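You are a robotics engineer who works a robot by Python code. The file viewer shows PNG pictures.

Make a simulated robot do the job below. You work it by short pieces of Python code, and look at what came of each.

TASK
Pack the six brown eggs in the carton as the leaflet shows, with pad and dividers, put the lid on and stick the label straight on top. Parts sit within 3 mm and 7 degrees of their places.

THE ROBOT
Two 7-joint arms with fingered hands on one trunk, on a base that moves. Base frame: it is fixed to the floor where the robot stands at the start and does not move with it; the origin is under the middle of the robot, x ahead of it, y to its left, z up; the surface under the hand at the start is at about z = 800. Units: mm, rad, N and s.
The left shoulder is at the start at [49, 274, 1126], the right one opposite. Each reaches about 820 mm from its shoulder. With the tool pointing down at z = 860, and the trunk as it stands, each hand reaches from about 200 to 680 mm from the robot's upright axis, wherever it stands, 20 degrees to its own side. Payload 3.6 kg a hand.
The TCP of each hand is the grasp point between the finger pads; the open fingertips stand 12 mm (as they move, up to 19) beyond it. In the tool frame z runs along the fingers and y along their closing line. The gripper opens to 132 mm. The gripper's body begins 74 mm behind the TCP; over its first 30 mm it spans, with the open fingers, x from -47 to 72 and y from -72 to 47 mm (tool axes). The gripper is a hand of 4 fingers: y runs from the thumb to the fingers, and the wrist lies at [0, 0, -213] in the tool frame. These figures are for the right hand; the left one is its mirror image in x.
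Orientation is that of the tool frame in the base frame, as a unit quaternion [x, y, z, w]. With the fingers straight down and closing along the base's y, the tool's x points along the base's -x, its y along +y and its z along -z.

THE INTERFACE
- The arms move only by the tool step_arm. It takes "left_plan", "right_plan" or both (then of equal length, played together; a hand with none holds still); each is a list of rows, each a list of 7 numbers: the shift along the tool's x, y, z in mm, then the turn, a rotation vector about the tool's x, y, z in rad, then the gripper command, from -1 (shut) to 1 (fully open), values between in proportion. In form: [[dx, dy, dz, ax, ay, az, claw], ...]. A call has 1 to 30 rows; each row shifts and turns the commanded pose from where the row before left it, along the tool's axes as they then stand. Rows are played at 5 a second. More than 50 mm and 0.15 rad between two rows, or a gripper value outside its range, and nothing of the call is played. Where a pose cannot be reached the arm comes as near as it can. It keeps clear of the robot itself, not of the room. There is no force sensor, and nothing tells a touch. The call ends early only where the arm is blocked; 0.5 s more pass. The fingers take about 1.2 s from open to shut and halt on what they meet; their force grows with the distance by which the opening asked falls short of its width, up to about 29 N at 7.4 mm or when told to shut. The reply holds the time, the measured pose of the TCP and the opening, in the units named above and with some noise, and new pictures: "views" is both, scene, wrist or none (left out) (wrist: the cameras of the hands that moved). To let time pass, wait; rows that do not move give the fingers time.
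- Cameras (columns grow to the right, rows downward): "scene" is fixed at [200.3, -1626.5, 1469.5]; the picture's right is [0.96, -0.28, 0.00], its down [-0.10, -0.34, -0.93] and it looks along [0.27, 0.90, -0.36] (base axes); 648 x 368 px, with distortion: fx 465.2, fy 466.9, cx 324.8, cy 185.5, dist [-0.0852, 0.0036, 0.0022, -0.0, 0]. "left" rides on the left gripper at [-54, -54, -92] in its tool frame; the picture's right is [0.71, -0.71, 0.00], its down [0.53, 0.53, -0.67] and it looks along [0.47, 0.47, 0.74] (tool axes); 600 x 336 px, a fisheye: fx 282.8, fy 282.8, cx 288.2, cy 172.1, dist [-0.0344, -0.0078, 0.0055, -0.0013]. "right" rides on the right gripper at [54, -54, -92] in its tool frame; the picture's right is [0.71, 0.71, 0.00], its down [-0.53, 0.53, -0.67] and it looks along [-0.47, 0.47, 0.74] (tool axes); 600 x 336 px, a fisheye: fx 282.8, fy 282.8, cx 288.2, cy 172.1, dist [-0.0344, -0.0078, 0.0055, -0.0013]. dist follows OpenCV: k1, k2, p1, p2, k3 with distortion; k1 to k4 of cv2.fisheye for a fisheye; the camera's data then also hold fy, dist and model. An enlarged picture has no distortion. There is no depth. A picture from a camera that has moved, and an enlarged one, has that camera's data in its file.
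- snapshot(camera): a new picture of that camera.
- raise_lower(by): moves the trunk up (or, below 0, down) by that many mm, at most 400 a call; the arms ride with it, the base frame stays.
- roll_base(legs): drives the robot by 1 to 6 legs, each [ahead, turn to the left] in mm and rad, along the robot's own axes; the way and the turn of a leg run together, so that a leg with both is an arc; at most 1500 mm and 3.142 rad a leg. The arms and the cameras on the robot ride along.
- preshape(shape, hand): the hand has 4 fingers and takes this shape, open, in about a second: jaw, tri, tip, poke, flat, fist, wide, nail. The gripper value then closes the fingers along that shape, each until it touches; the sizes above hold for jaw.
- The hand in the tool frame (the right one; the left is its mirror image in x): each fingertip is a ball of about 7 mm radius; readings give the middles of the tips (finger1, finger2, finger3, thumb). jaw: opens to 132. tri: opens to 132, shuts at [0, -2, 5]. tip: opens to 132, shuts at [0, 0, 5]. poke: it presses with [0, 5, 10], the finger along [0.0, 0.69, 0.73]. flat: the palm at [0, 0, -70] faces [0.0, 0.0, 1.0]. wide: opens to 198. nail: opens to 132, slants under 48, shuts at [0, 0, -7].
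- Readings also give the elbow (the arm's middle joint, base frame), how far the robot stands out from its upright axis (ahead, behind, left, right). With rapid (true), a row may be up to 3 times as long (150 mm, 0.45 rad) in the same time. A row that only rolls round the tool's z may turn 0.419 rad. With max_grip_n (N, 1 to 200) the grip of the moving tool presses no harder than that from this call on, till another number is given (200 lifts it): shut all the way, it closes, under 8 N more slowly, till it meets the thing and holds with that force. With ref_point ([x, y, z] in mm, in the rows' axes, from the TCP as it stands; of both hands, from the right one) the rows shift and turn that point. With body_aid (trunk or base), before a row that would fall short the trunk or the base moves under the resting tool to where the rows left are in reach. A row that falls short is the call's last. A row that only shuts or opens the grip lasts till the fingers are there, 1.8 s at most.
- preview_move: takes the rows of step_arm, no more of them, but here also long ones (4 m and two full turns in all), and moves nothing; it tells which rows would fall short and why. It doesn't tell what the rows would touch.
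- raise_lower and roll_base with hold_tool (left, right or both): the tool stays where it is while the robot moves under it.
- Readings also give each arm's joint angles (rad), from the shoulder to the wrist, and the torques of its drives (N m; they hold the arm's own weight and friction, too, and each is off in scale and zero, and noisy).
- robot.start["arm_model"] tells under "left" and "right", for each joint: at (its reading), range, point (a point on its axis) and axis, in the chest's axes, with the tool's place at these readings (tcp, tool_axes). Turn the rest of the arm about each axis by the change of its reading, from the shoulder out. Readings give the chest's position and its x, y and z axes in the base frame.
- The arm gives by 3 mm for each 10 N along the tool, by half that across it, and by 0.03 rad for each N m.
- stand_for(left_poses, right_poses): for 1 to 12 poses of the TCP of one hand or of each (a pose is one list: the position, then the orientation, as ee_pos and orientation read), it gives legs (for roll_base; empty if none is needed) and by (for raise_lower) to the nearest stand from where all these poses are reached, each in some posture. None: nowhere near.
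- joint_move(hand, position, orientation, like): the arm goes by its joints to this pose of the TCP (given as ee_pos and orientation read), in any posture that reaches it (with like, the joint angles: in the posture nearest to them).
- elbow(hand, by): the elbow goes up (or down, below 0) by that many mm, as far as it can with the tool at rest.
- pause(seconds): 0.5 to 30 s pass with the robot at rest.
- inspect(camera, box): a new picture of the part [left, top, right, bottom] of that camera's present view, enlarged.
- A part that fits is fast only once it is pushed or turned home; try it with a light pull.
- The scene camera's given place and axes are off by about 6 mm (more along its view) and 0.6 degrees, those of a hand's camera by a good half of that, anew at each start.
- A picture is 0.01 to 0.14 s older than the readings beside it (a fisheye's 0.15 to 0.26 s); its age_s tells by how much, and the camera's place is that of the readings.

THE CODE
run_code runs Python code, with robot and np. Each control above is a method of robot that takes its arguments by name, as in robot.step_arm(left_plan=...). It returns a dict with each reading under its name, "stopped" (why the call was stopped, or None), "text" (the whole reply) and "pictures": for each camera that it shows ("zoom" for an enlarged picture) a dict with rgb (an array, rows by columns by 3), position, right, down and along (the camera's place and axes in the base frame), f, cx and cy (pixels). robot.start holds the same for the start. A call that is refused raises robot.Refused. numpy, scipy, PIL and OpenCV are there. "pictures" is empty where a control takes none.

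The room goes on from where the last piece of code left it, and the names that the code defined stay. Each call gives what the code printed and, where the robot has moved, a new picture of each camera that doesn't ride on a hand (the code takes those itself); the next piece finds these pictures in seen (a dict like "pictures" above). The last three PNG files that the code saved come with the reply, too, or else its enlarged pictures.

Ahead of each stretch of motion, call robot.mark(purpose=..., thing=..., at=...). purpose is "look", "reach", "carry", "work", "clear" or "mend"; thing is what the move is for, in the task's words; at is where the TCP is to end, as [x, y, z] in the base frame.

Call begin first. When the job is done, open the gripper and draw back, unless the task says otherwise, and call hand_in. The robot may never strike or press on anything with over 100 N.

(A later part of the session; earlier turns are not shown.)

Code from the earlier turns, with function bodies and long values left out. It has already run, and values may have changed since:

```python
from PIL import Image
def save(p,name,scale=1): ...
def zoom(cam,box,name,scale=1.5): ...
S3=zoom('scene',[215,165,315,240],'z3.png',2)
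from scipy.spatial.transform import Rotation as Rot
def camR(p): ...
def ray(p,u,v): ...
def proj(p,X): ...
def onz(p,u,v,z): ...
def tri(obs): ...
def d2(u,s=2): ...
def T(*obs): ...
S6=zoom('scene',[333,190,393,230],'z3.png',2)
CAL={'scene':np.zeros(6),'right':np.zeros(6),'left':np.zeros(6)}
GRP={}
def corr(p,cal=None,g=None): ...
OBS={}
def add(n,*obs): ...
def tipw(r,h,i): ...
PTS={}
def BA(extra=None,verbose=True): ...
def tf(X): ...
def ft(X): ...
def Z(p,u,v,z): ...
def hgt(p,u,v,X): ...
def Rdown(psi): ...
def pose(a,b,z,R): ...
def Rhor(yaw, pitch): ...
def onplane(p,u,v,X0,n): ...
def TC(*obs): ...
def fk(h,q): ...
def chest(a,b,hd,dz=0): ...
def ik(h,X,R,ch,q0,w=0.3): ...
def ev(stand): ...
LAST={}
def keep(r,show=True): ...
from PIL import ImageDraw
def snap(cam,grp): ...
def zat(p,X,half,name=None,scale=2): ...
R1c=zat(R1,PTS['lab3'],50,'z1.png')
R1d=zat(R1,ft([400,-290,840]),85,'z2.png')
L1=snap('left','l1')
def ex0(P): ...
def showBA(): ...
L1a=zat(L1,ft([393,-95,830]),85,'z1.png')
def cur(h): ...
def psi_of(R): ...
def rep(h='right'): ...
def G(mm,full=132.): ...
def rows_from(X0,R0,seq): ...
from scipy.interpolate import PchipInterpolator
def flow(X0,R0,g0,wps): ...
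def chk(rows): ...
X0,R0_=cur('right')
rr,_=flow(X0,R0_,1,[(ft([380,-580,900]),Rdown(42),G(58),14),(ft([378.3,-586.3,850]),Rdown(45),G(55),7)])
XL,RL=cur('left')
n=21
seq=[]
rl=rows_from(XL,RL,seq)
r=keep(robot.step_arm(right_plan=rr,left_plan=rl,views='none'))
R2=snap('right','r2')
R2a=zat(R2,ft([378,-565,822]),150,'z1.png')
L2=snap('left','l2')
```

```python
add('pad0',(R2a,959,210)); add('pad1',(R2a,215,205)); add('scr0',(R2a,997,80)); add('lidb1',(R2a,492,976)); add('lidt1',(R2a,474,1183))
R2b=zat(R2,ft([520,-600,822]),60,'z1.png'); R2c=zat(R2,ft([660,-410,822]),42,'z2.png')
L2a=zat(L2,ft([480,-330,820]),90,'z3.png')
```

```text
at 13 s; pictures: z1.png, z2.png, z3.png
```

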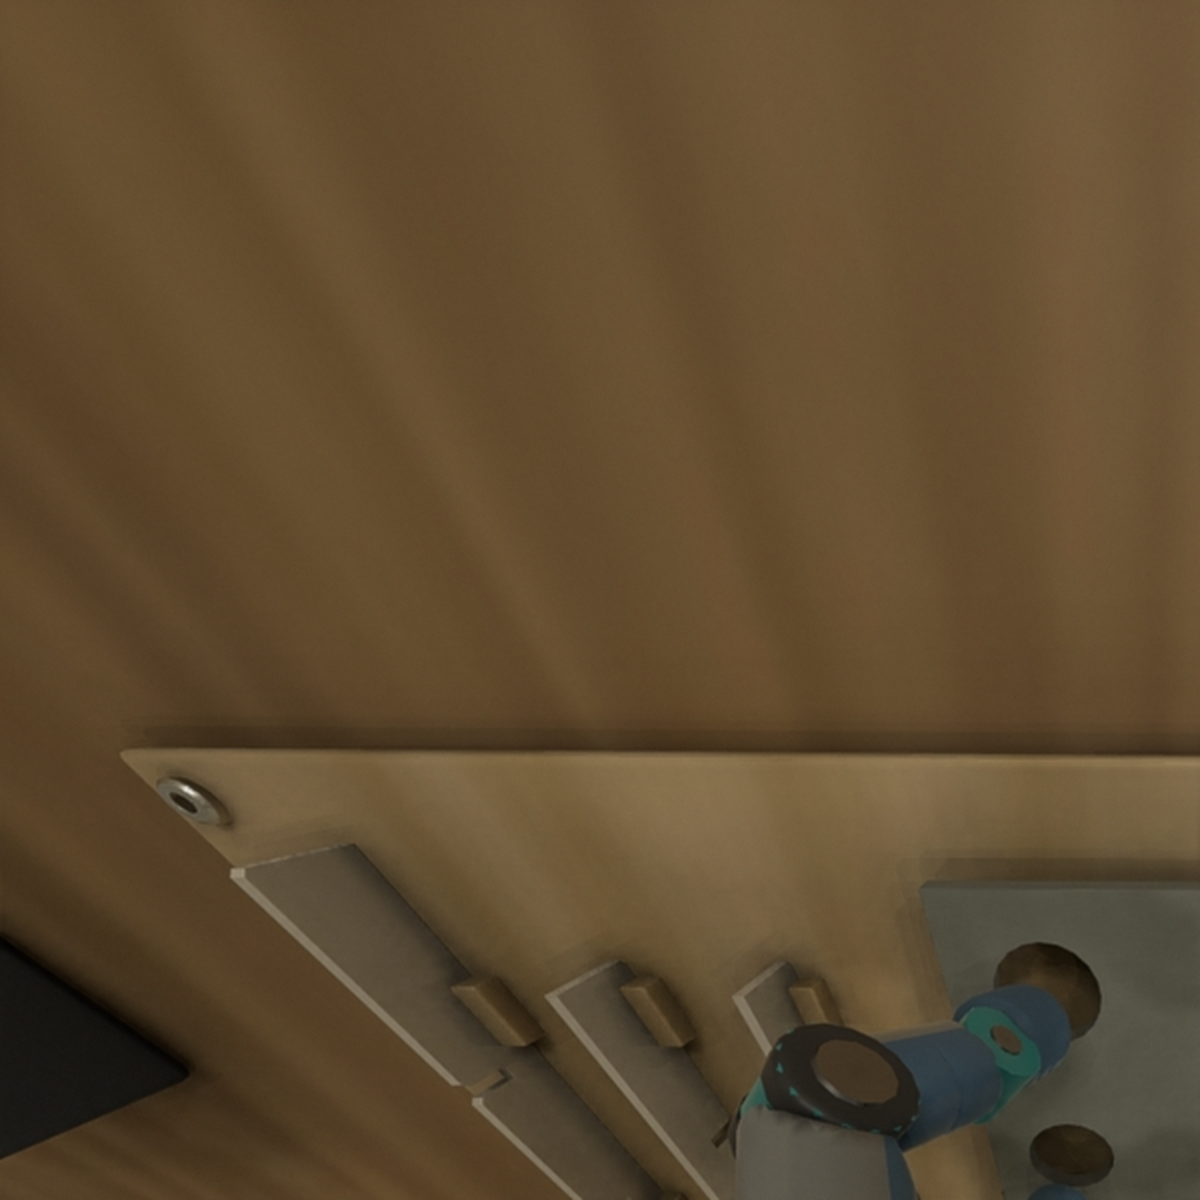

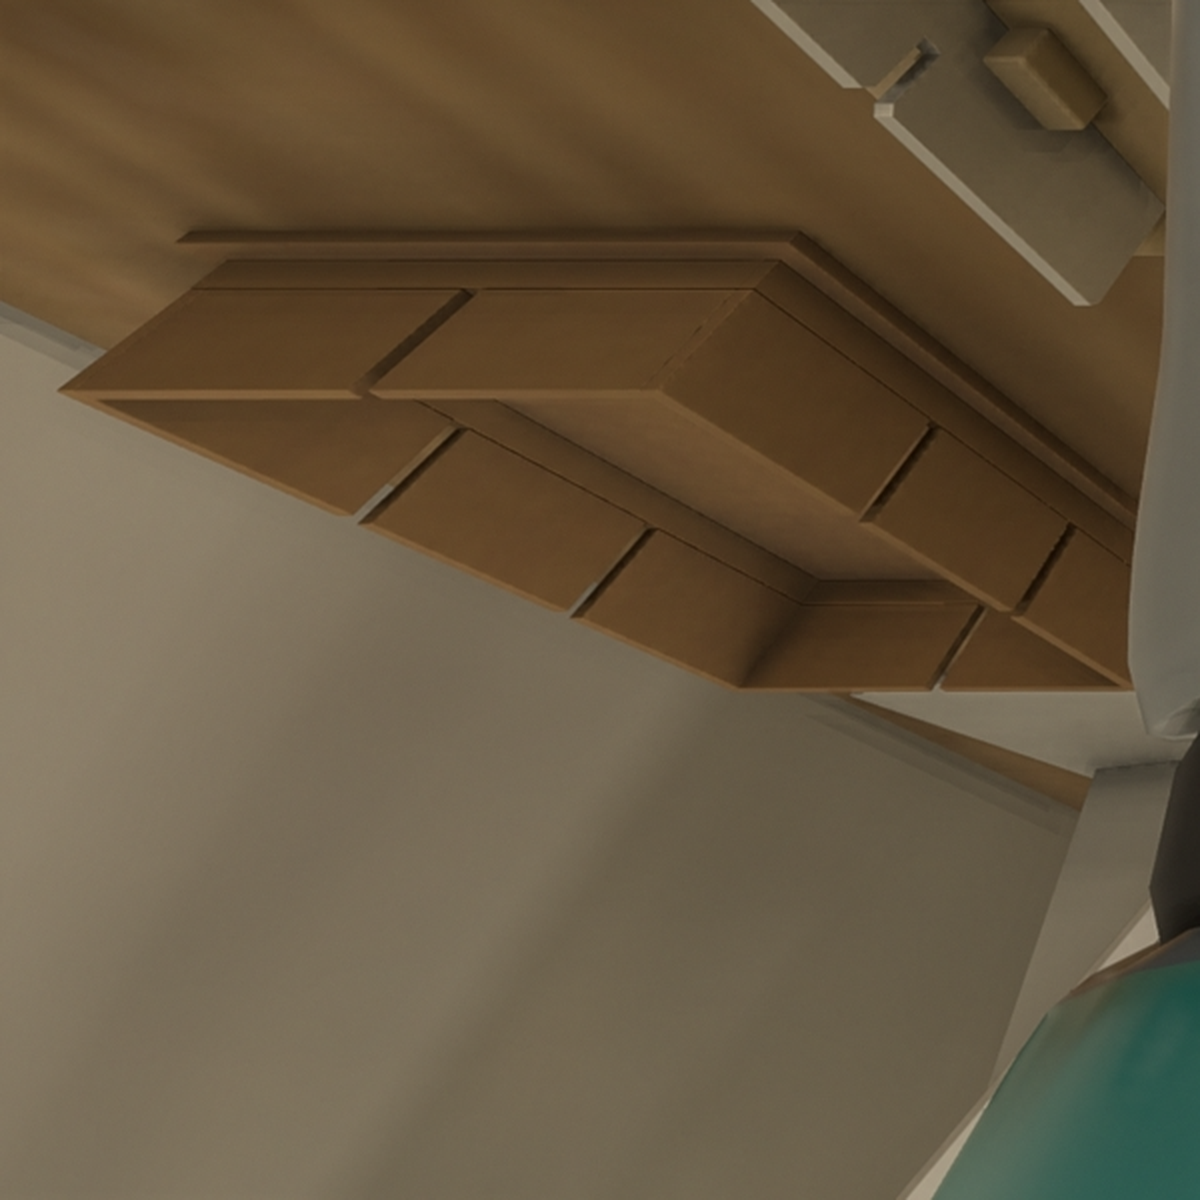

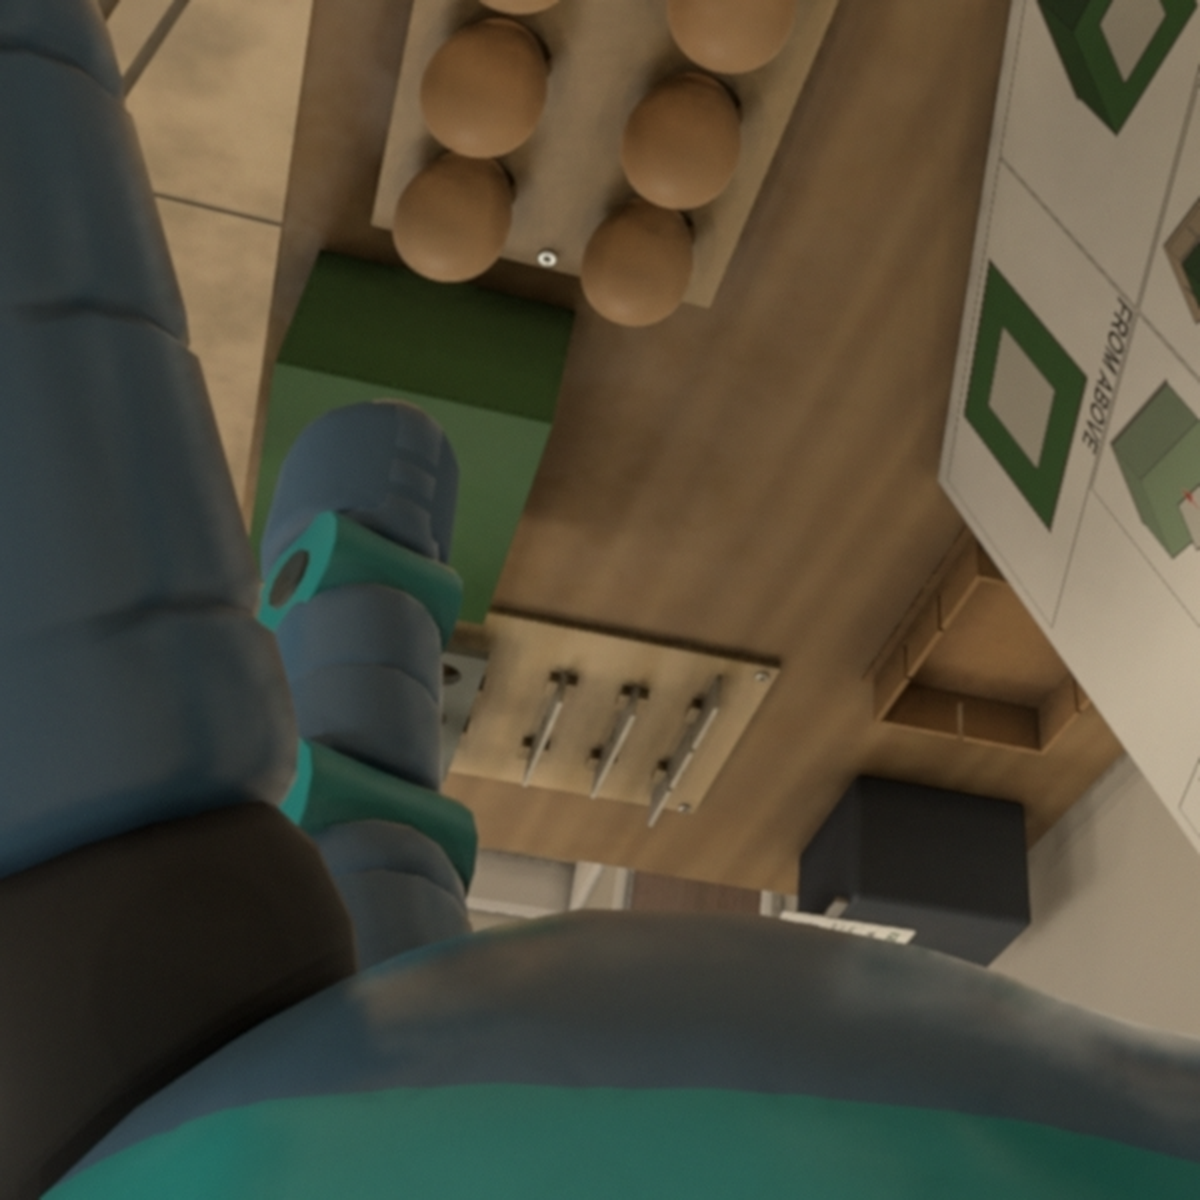

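```python
add('scr1',(R2b,187,801),(L2a,684,807)); add('d3a',(R2b,237,873)); add('d2a',(R2b,551,996)); add('d1a',(R2b,738,998))
add('c0',(R2c,664,391)); add('c0l',(R2c,754,289)); add('c2f',(R2c,817,581)); add('c1',(R2c,57,391),(S6,1092,398),(L2a,1044,752))
add('scr2',(L2a,761,677)); add('tscrA',(L2a,547,258)); add('lidb3',(L2a,321,251)); add('lidt3',(L2a,276,362)); add('lidt2',(L2a,553,423)); add('tray1',(L2a,709,308))
OBS['c2']=[o for o in OBS['c2'] if o[0] is not S6]; add('c2',(R2c,737,691))
BA(ex0,False); showBA()
def draw(p,name,pts=(),segs=(),scale=2,balls=()):
    im=Image.fromarray(p['rgb']).resize((p['rgb'].shape[1]*scale,p['rgb'].shape[0]*scale),Image.LANCZOS); d=ImageDraw.Draw(im); q=corr(p)
    U=lambda X:(proj(q,X)+0.5)*scale-0.5
    for X in pts:
        u,v=U(X)[0]; d.line([u-6,v,u+6,v],fill='red'); d.line([u,v-6,u,v+6],fill='red')
    for s in segs:
        A,B=np.array(s[0]),np.array(s[1]); P=U(A+np.linspace(0,1,12)[:,None]*(B-A)); d.line([tuple(x) for x in P],fill=s[2] if len(s)>2 else 'yellow')
    for X,rad in balls:
        w=X-q['position']; w/=np.linalg.norm(w); e1=np.cross(w,q['right']); e1/=np.linalg.norm(e1); e2=np.cross(w,e1); t=np.linspace(0,6.29,40)[:,None]
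        d.line([tuple(x) for x in U(X+rad*(np.cos(t)*e1+np.sin(t)*e2))],fill='cyan')
    im.save(name)
tips=[tipw(LAST,'right',i) for i in range(4)]; zp=PTS['pad0'][2]
draw(R2a,'z1.png',pts=[np.r_[t[:2],zp] for t in tips],balls=[(t,7) for t in tips]+[(np.r_[t[:2],zp],7) for t in tips])
print([tf(t) for t in tips])
```

```text
{'scene': array([-3.51, -0.11,  2.73, -6.9 ,  3.11,  3.39]), 'right': array([ -0.77,  -3.32,   4.52, -14.14,   4.23,   0.86]), 'left': array([-0.59, -0.33,  0.81,  0.88, -2.66, -1.5 ])}
{'l0': array([ 0.23,  0.15, -0.06,  0.66, -1.08,  0.19]), 'r0': array([-0.74, -0.02,  1.03, -0.29, -0.65,  1.1 ]), 'r1': array([ 0.33,  0.17, -0.38,  0.42,  0.27,  0.08]), 'l1': array([-0.18, -0.3 ,  0.  , -1.44,  0.57,  0.07]), 'l2': array([-0.03, -0.07,  0.04, -0.32,  0.17, -0.31]), 'r2': array([ 0.15,  0.  , -0.18, -0.1 ,  0.42, -1.02])}
lidb0 [ 306.41 -387.99  800.15] [0.8, 0.2]
lidb3 [ 306.49 -232.25  800.1 ] [1.5, 0.4, 0.6]
lidt0 [ 306.32 -387.95  861.15] [0.5, 0.1]
lidt1 [ 412.94 -387.86  861.21] [0.1, 1.1, 1.0, 0.1]
lidt2 [ 413.06 -231.7   861.21] [0.1, 0.8, 0.7, 0.3]
lidt3 [ 306.34 -232.2   861.09] [0.6, 0.1, 0.5]
scr0 [ 327.05 -642.65  807.77] [0.4, 0.9, 0.5]
scr3 [ 326.69 -479.    807.74] [0.2, 0.5]
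pad0 [ 332.83 -631.06  820.98] [0.5, 1.0, 0.3]
pad1 [ 425.42 -631.26  821.06] [0.4, 0.3, 0.2]
pad3 [ 332.57 -490.45  821.01] [0.1, 0.1]
d1a [ 469.22 -610.74  825.73] [0.3, 0.3, 0.3, 0.6]
d2a [ 509.29 -610.73  825.79] [0.5, 0.6, 0.3, 0.2]
d3a [ 549.18 -634.6   825.4 ] [0.3, 1.0, 0.3, 0.1]
lab0 [ 627.15 -663.63  875.64] [0.1, 0.2, 0.2]
lab1 [ 706.95 -662.88  876.04] [0.3, 0.4, 0.1]
lab2 [ 706.18 -602.81  876.19] [0.2, 0.2, 0.0]
lab3 [ 626.3  -603.46  875.6 ] [0.6, 0.5, 0.1]
tscrA [ 394.17 -182.56  821.48] [0.8, 0.4, 0.5, 0.7, 0.3]
tscrB [394.59   1.08 821.54] [0.1, 0.5, 0.4, 0.5]
tray0 [ 326.32 -190.35  819.82] [0.5, 0.4, 0.2]
tray3 [326.85   8.95 819.88] [0.5, 0.2, 0.2]
tray1 [ 462.37 -190.15  819.57] [0.5, 0.5, 0.5, 3.7, 0.2]
fl3 [ 626.13 -312.14  802.4 ] [0.3, 0.4]
scr1 [ 571.08 -642.87  807.84] [0.4, 0.6, 0.4, 0.3]
scr2 [ 570.85 -479.06  807.86] [0.3, 0.1, 0.3]
pad2 [ 425.81 -490.17  821.01] [0.5, 0.4]
d1b [ 469.07 -510.63  825.64] [0.4, 0.2]
d2b [ 508.92 -510.63  825.67] [0.7, 0.6]
d3b [ 548.81 -487.44  825.74] [0.4, 0.4]
c0 [ 631.32 -465.76  828.65] [0.2, 1.4, 2.8]
c2 [ 731.96 -316.77  828.54] [0.3, 0.5]
c0l [ 631.49 -465.63  809.03] [0.3, 0.4, 0.5]
c2f [ 729.26 -319.92  802.95] [0.5, 0.5, 0.9]
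lidb1 [ 413.33 -387.68  800.19] [0.2, 0.7, 0.4]
c1 [ 730.91 -466.25  828.87] [0.2, 0.6, 0.8]
[array([ 354.06, -610.37,  845.44]), array([ 354.35, -562.07,  844.12]), array([ 403.92, -560.67,  845.27]), array([ 402.85, -609.46,  843.78])]
at 13 s; pictures: z1.png
```

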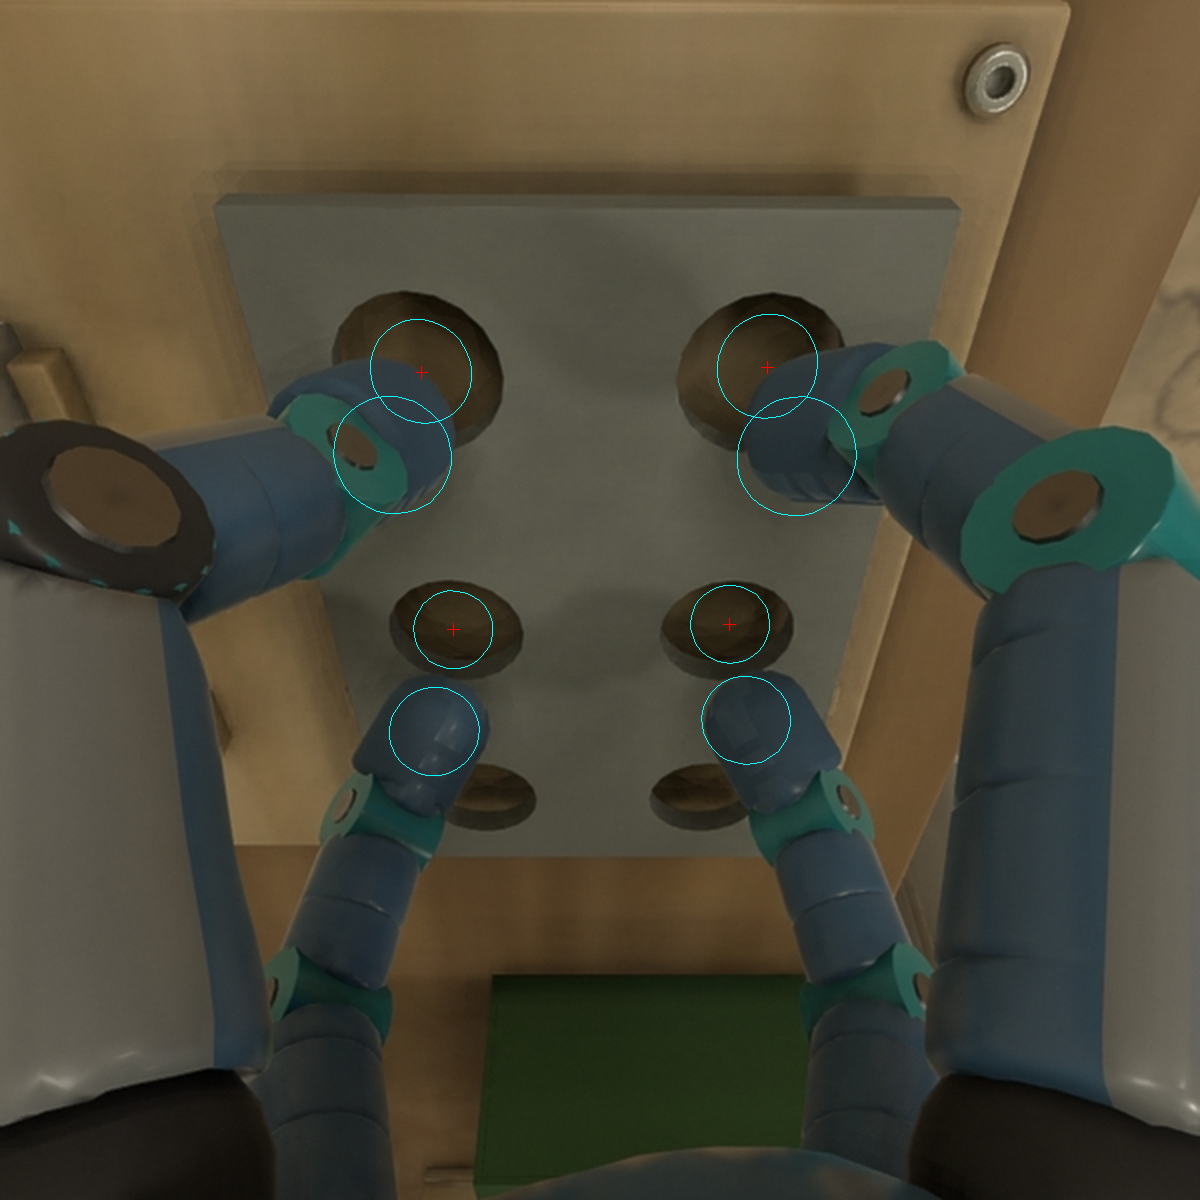

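```python
CMD={'X':ft([378.3,-586.3,850]),'R':Rdown(45),'g':G(55)}
def blend(k):
    X,R=cur('right'); CMD['X']=CMD['X']+k*(X-CMD['X']); CMD['R']=CMD['R']*Rot.from_rotvec((CMD['R'].inv()*R).as_rotvec()*k)
blend(0.5)
def go(wps,k=0.3,extra=(),prev=False,**kw):
    """wps in table axes: (abz, R, grip, rows); extra: grip values for rows at rest"""
    W=[(ft(w[0]),w[1],w[2],w[3]) for w in wps]
    rows,seq=flow(CMD['X'],CMD['R'],CMD['g'],W) if W else ([],[(CMD['X'],CMD['R'],CMD['g'])])
    rows+= [[0,0,0,0,0,0,float(g)] for g in extra]
    if prev:
        chk(rows); r=robot.preview_move(right_plan=rows); print(r['text']); return seq
    r=keep(robot.step_arm(right_plan=rows,views='none',**kw))
    CMD['X'],CMD['R'],CMD['g']=seq[-1][0],seq[-1][1],rows[-1][6]
    X,R=cur('right'); print('dev',tf(X-CMD['X']),(tf((R*CMD['R'].inv()).as_rotvec())*1000).round(1))
    if not r.get('stopped'): blend(k)
    rep(); return r
def here(): return tf(CMD['X'])
robot.mark(purpose='reach',thing='pad',at=[float(x) for x in ft([379.1,-585.2,825.2])])
go([([379.1,-585.2,825.2],Rdown(45),G(55),6)],extra=[-1],max_grip_n=10)
print(LAST['right_fingertips'])
R3=snap('right','r3'); R3a=zat(R3,ft([378,-565,822]),150,'z1.png')
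```

```text
dev [-1.17 -0.82  1.2 ] [3.8 1.2 1.3]
right tcp [ 377.93 -586.02  826.4 ] psi 45.08 zaxis [   -1.     4. -1000.] gap 34.3 q [0.152, 1.588, -0.726, 2.007, -1.826, 1.028, 1.325] el [ 155.58 -689.05 1193.1 ] t 15.5
[[24.8, -0.6, 6.6], [-0.5, 24.8, 6.0], [-25.6, -0.4, 6.2], [0.1, -25.0, 6.4]]
at 15 s; pictures: scene, z1.png
```

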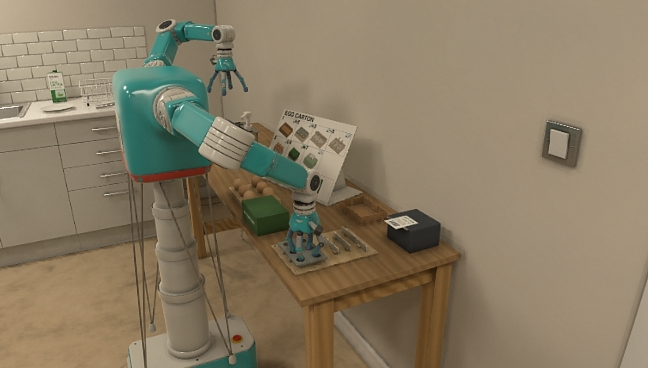

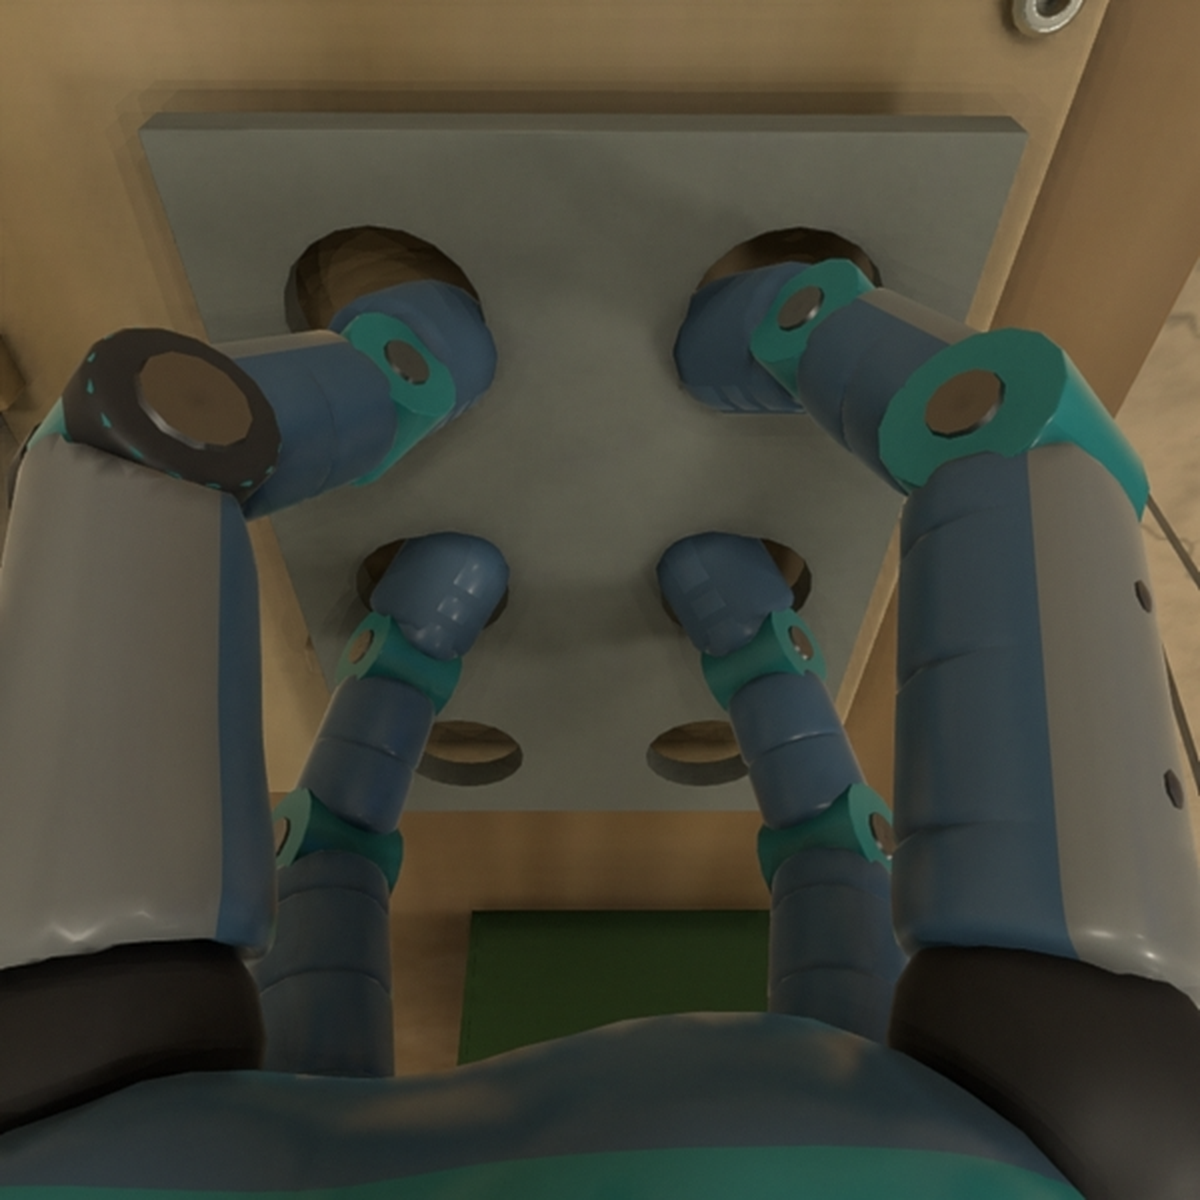

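```python
tips=[tipw(LAST,'right',i) for i in range(4)]
z=zat(R3,tips[1],35); draw(z,'z1.png',balls=[(t,7) for t in tips])
S=snap('scene','s'); z=zat(S,ft([379,-580,825]),24); draw(z,'z2.png',balls=[(t,7) for t in tips])
print([tf(Z(R3a,u,v,821)) for u,v in [(1028,133),(140,129),(520,755),(647,755),(470,721),(470,786)]])
print('thick',hgt(R3a,1011,117,Z(R3a,1028,133,821)))
```

```text
[array([ 333.6 , -631.56,  821.  ]), array([ 426.25, -631.53,  821.  ]), array([ 392.78, -512.08,  821.  ]), array([ 367.46, -512.08,  821.  ]), array([ 401.66, -523.92,  821.  ]), array([ 403.8 , -500.21,  821.  ])]
thick [ 437.7  -564.44  816.07]
at 15 s; pictures: z1.png, z2.png
```

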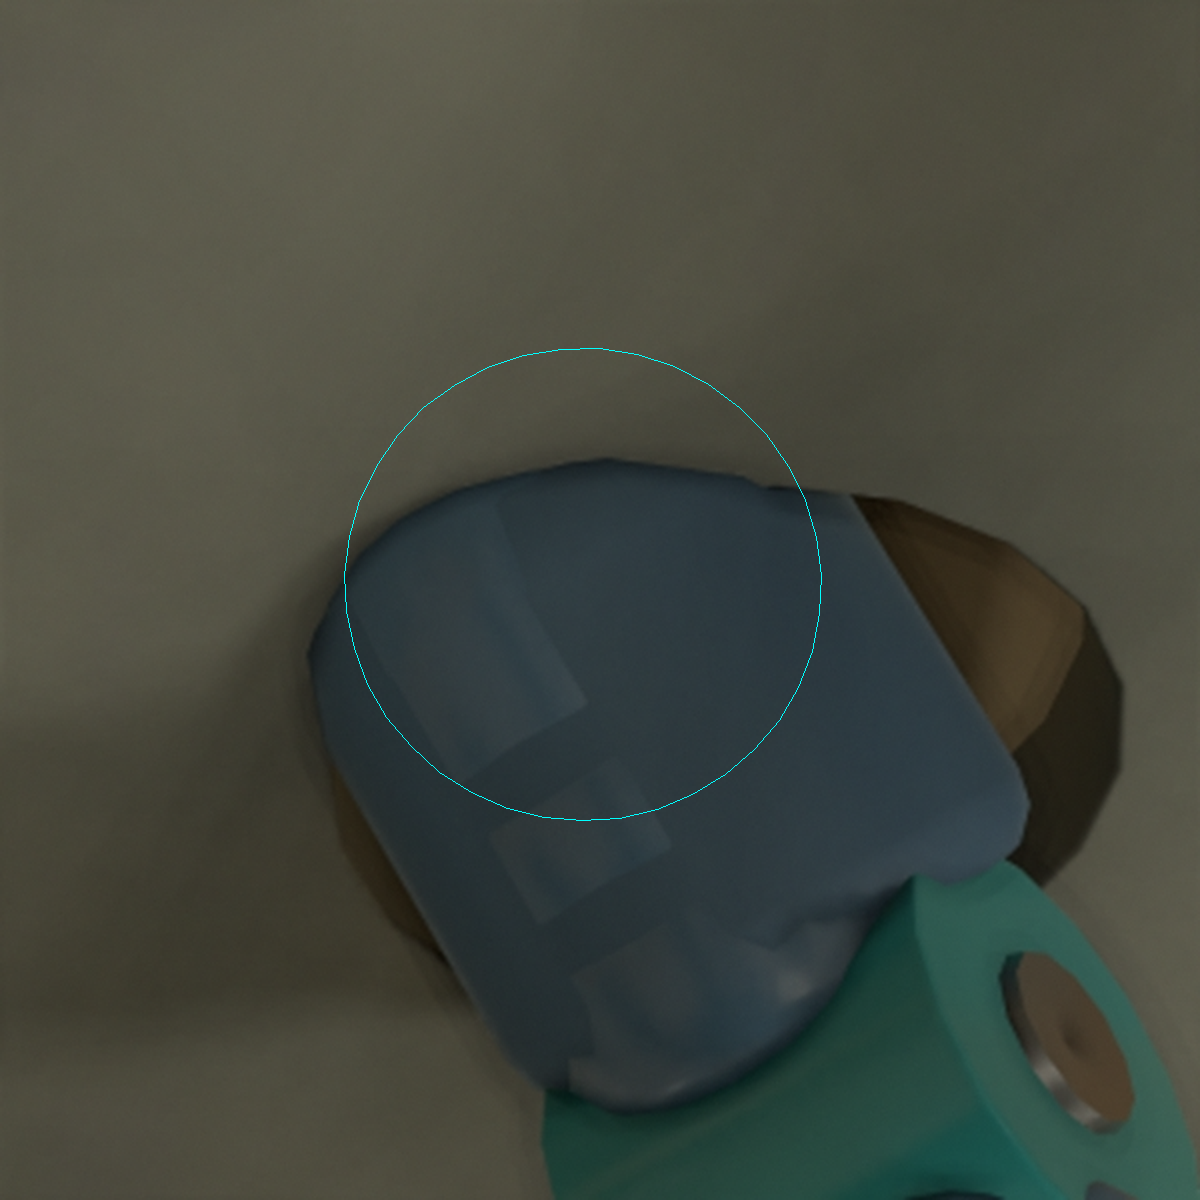

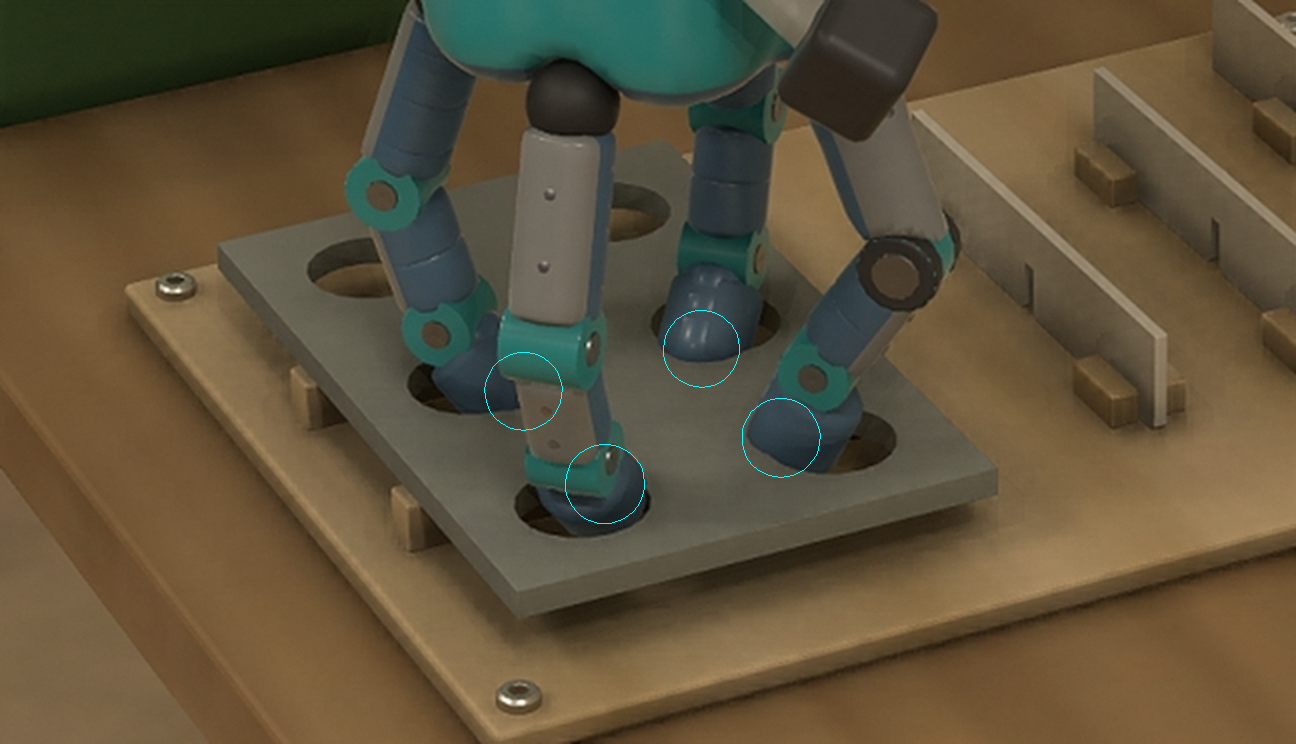

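```python
robot.mark(purpose='carry',thing='pad',at=[float(x) for x in ft([680.5,-415.8,814])])
x=here()
wp=[([x[0],x[1],850],Rdown(45),-1,4),([440,-555,878],Rdown(45),-1,5),([660,-428,872],Rdown(45),-1,9),([680.5,-415.8,846],Rdown(45),-1,6)]
go(wp,prev=True); go(wp)
print(LAST['right_fingertips'])
R4=snap('right','r4'); R4a=zat(R4,ft([681,-395,835]),150,'z1.png')
S=snap('scene','s'); S8=zat(S,ft([681,-392,835]),26,'z2.png')
```

```text
rows 24 max step 36.2 max turn 0.0
every row is in reach
right fingertips at the last pose, as now bent (base frame): [[728.0, -313.0, 840.0], [722.0, -278.0, 839.0], [756.0, -272.0, 839.0], [763.0, -306.0, 840.0]]
dev [ 0.19 -0.58 -0.9 ] [-6.9  2.   4. ]
right tcp [ 680.69 -416.38  845.1 ] psi 45.23 zaxis [   -2.    -7. -1000.] gap 34.0 q [1.052, 0.623, -0.92, 0.859, -1.969, 1.449, 1.14] el [ 401.7  -487.54 1106.4 ] t 20.8
[[24.2, 0.1, 5.2], [-0.1, 24.5, 5.3], [-24.2, 0.7, 4.4], [0.1, -22.5, 5.8]]
at 21 s; pictures: scene, z1.png, z2.png
```

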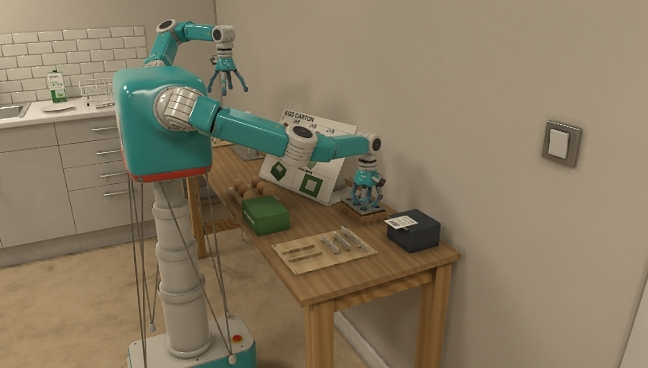

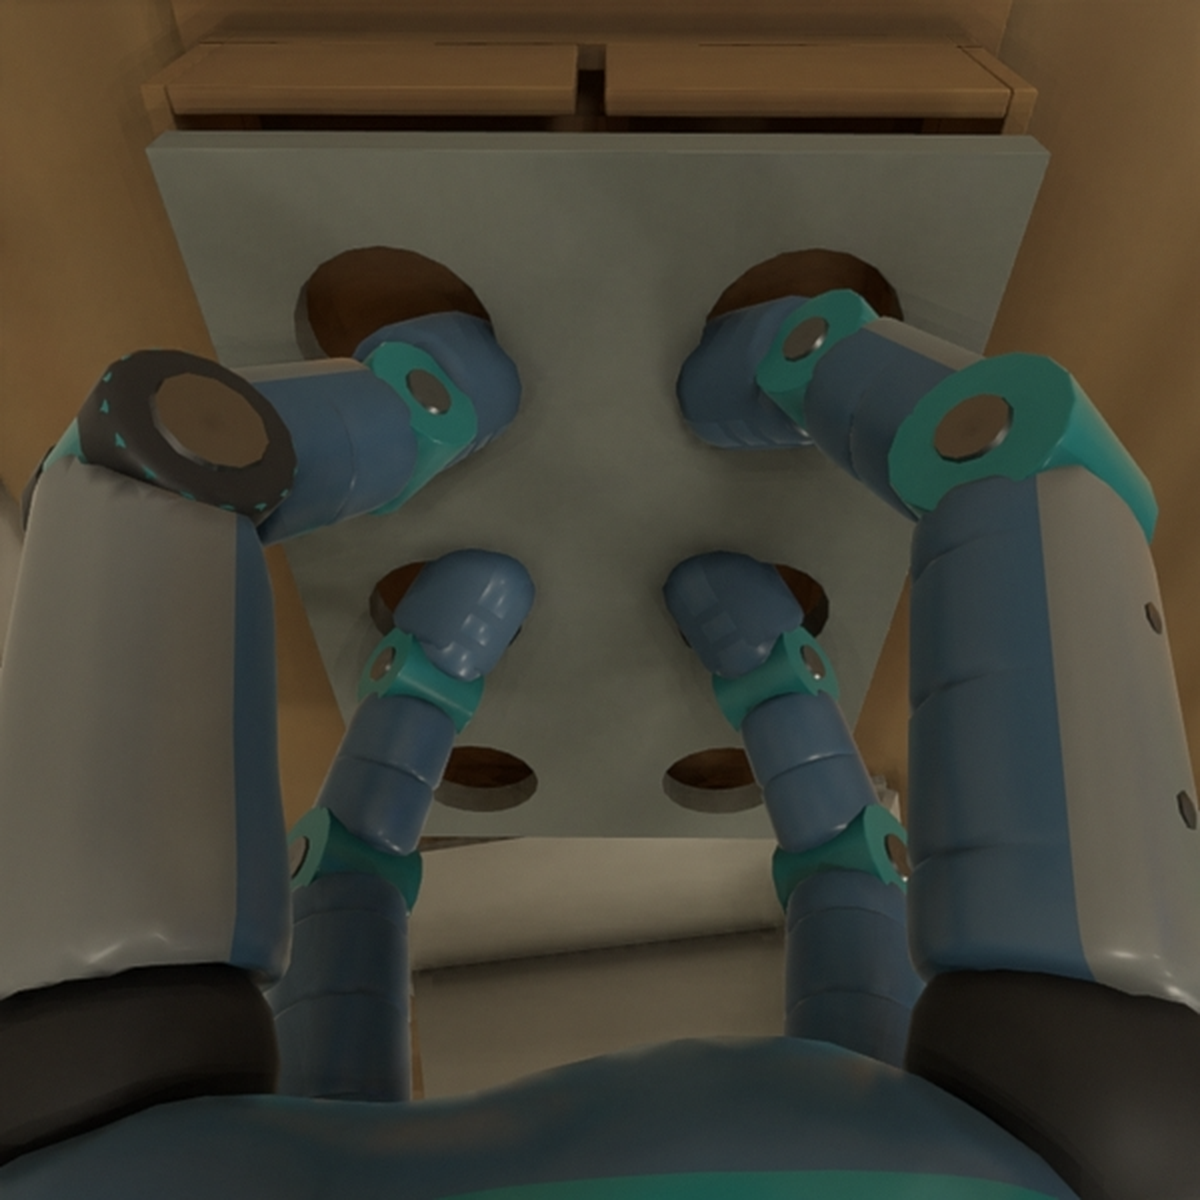

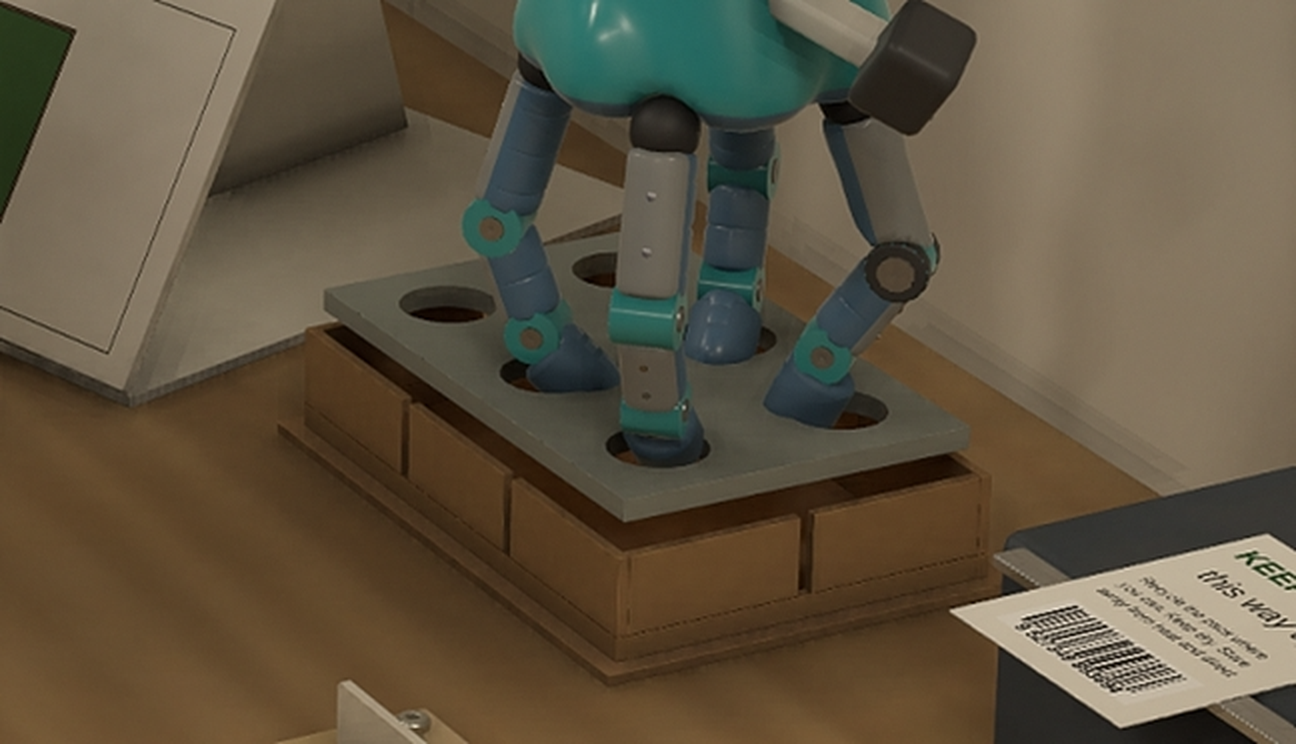

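```python
R4b=zat(R4,ft([636,-462,833]),30,'z1.png'); R4c=zat(R4,ft([727,-462,833]),30,'z2.png')
S9=zat(S,ft([681,-400,830]),17,'z3.png')
```

```text
at 21 s; pictures: z1.png, z2.png, z3.png
```

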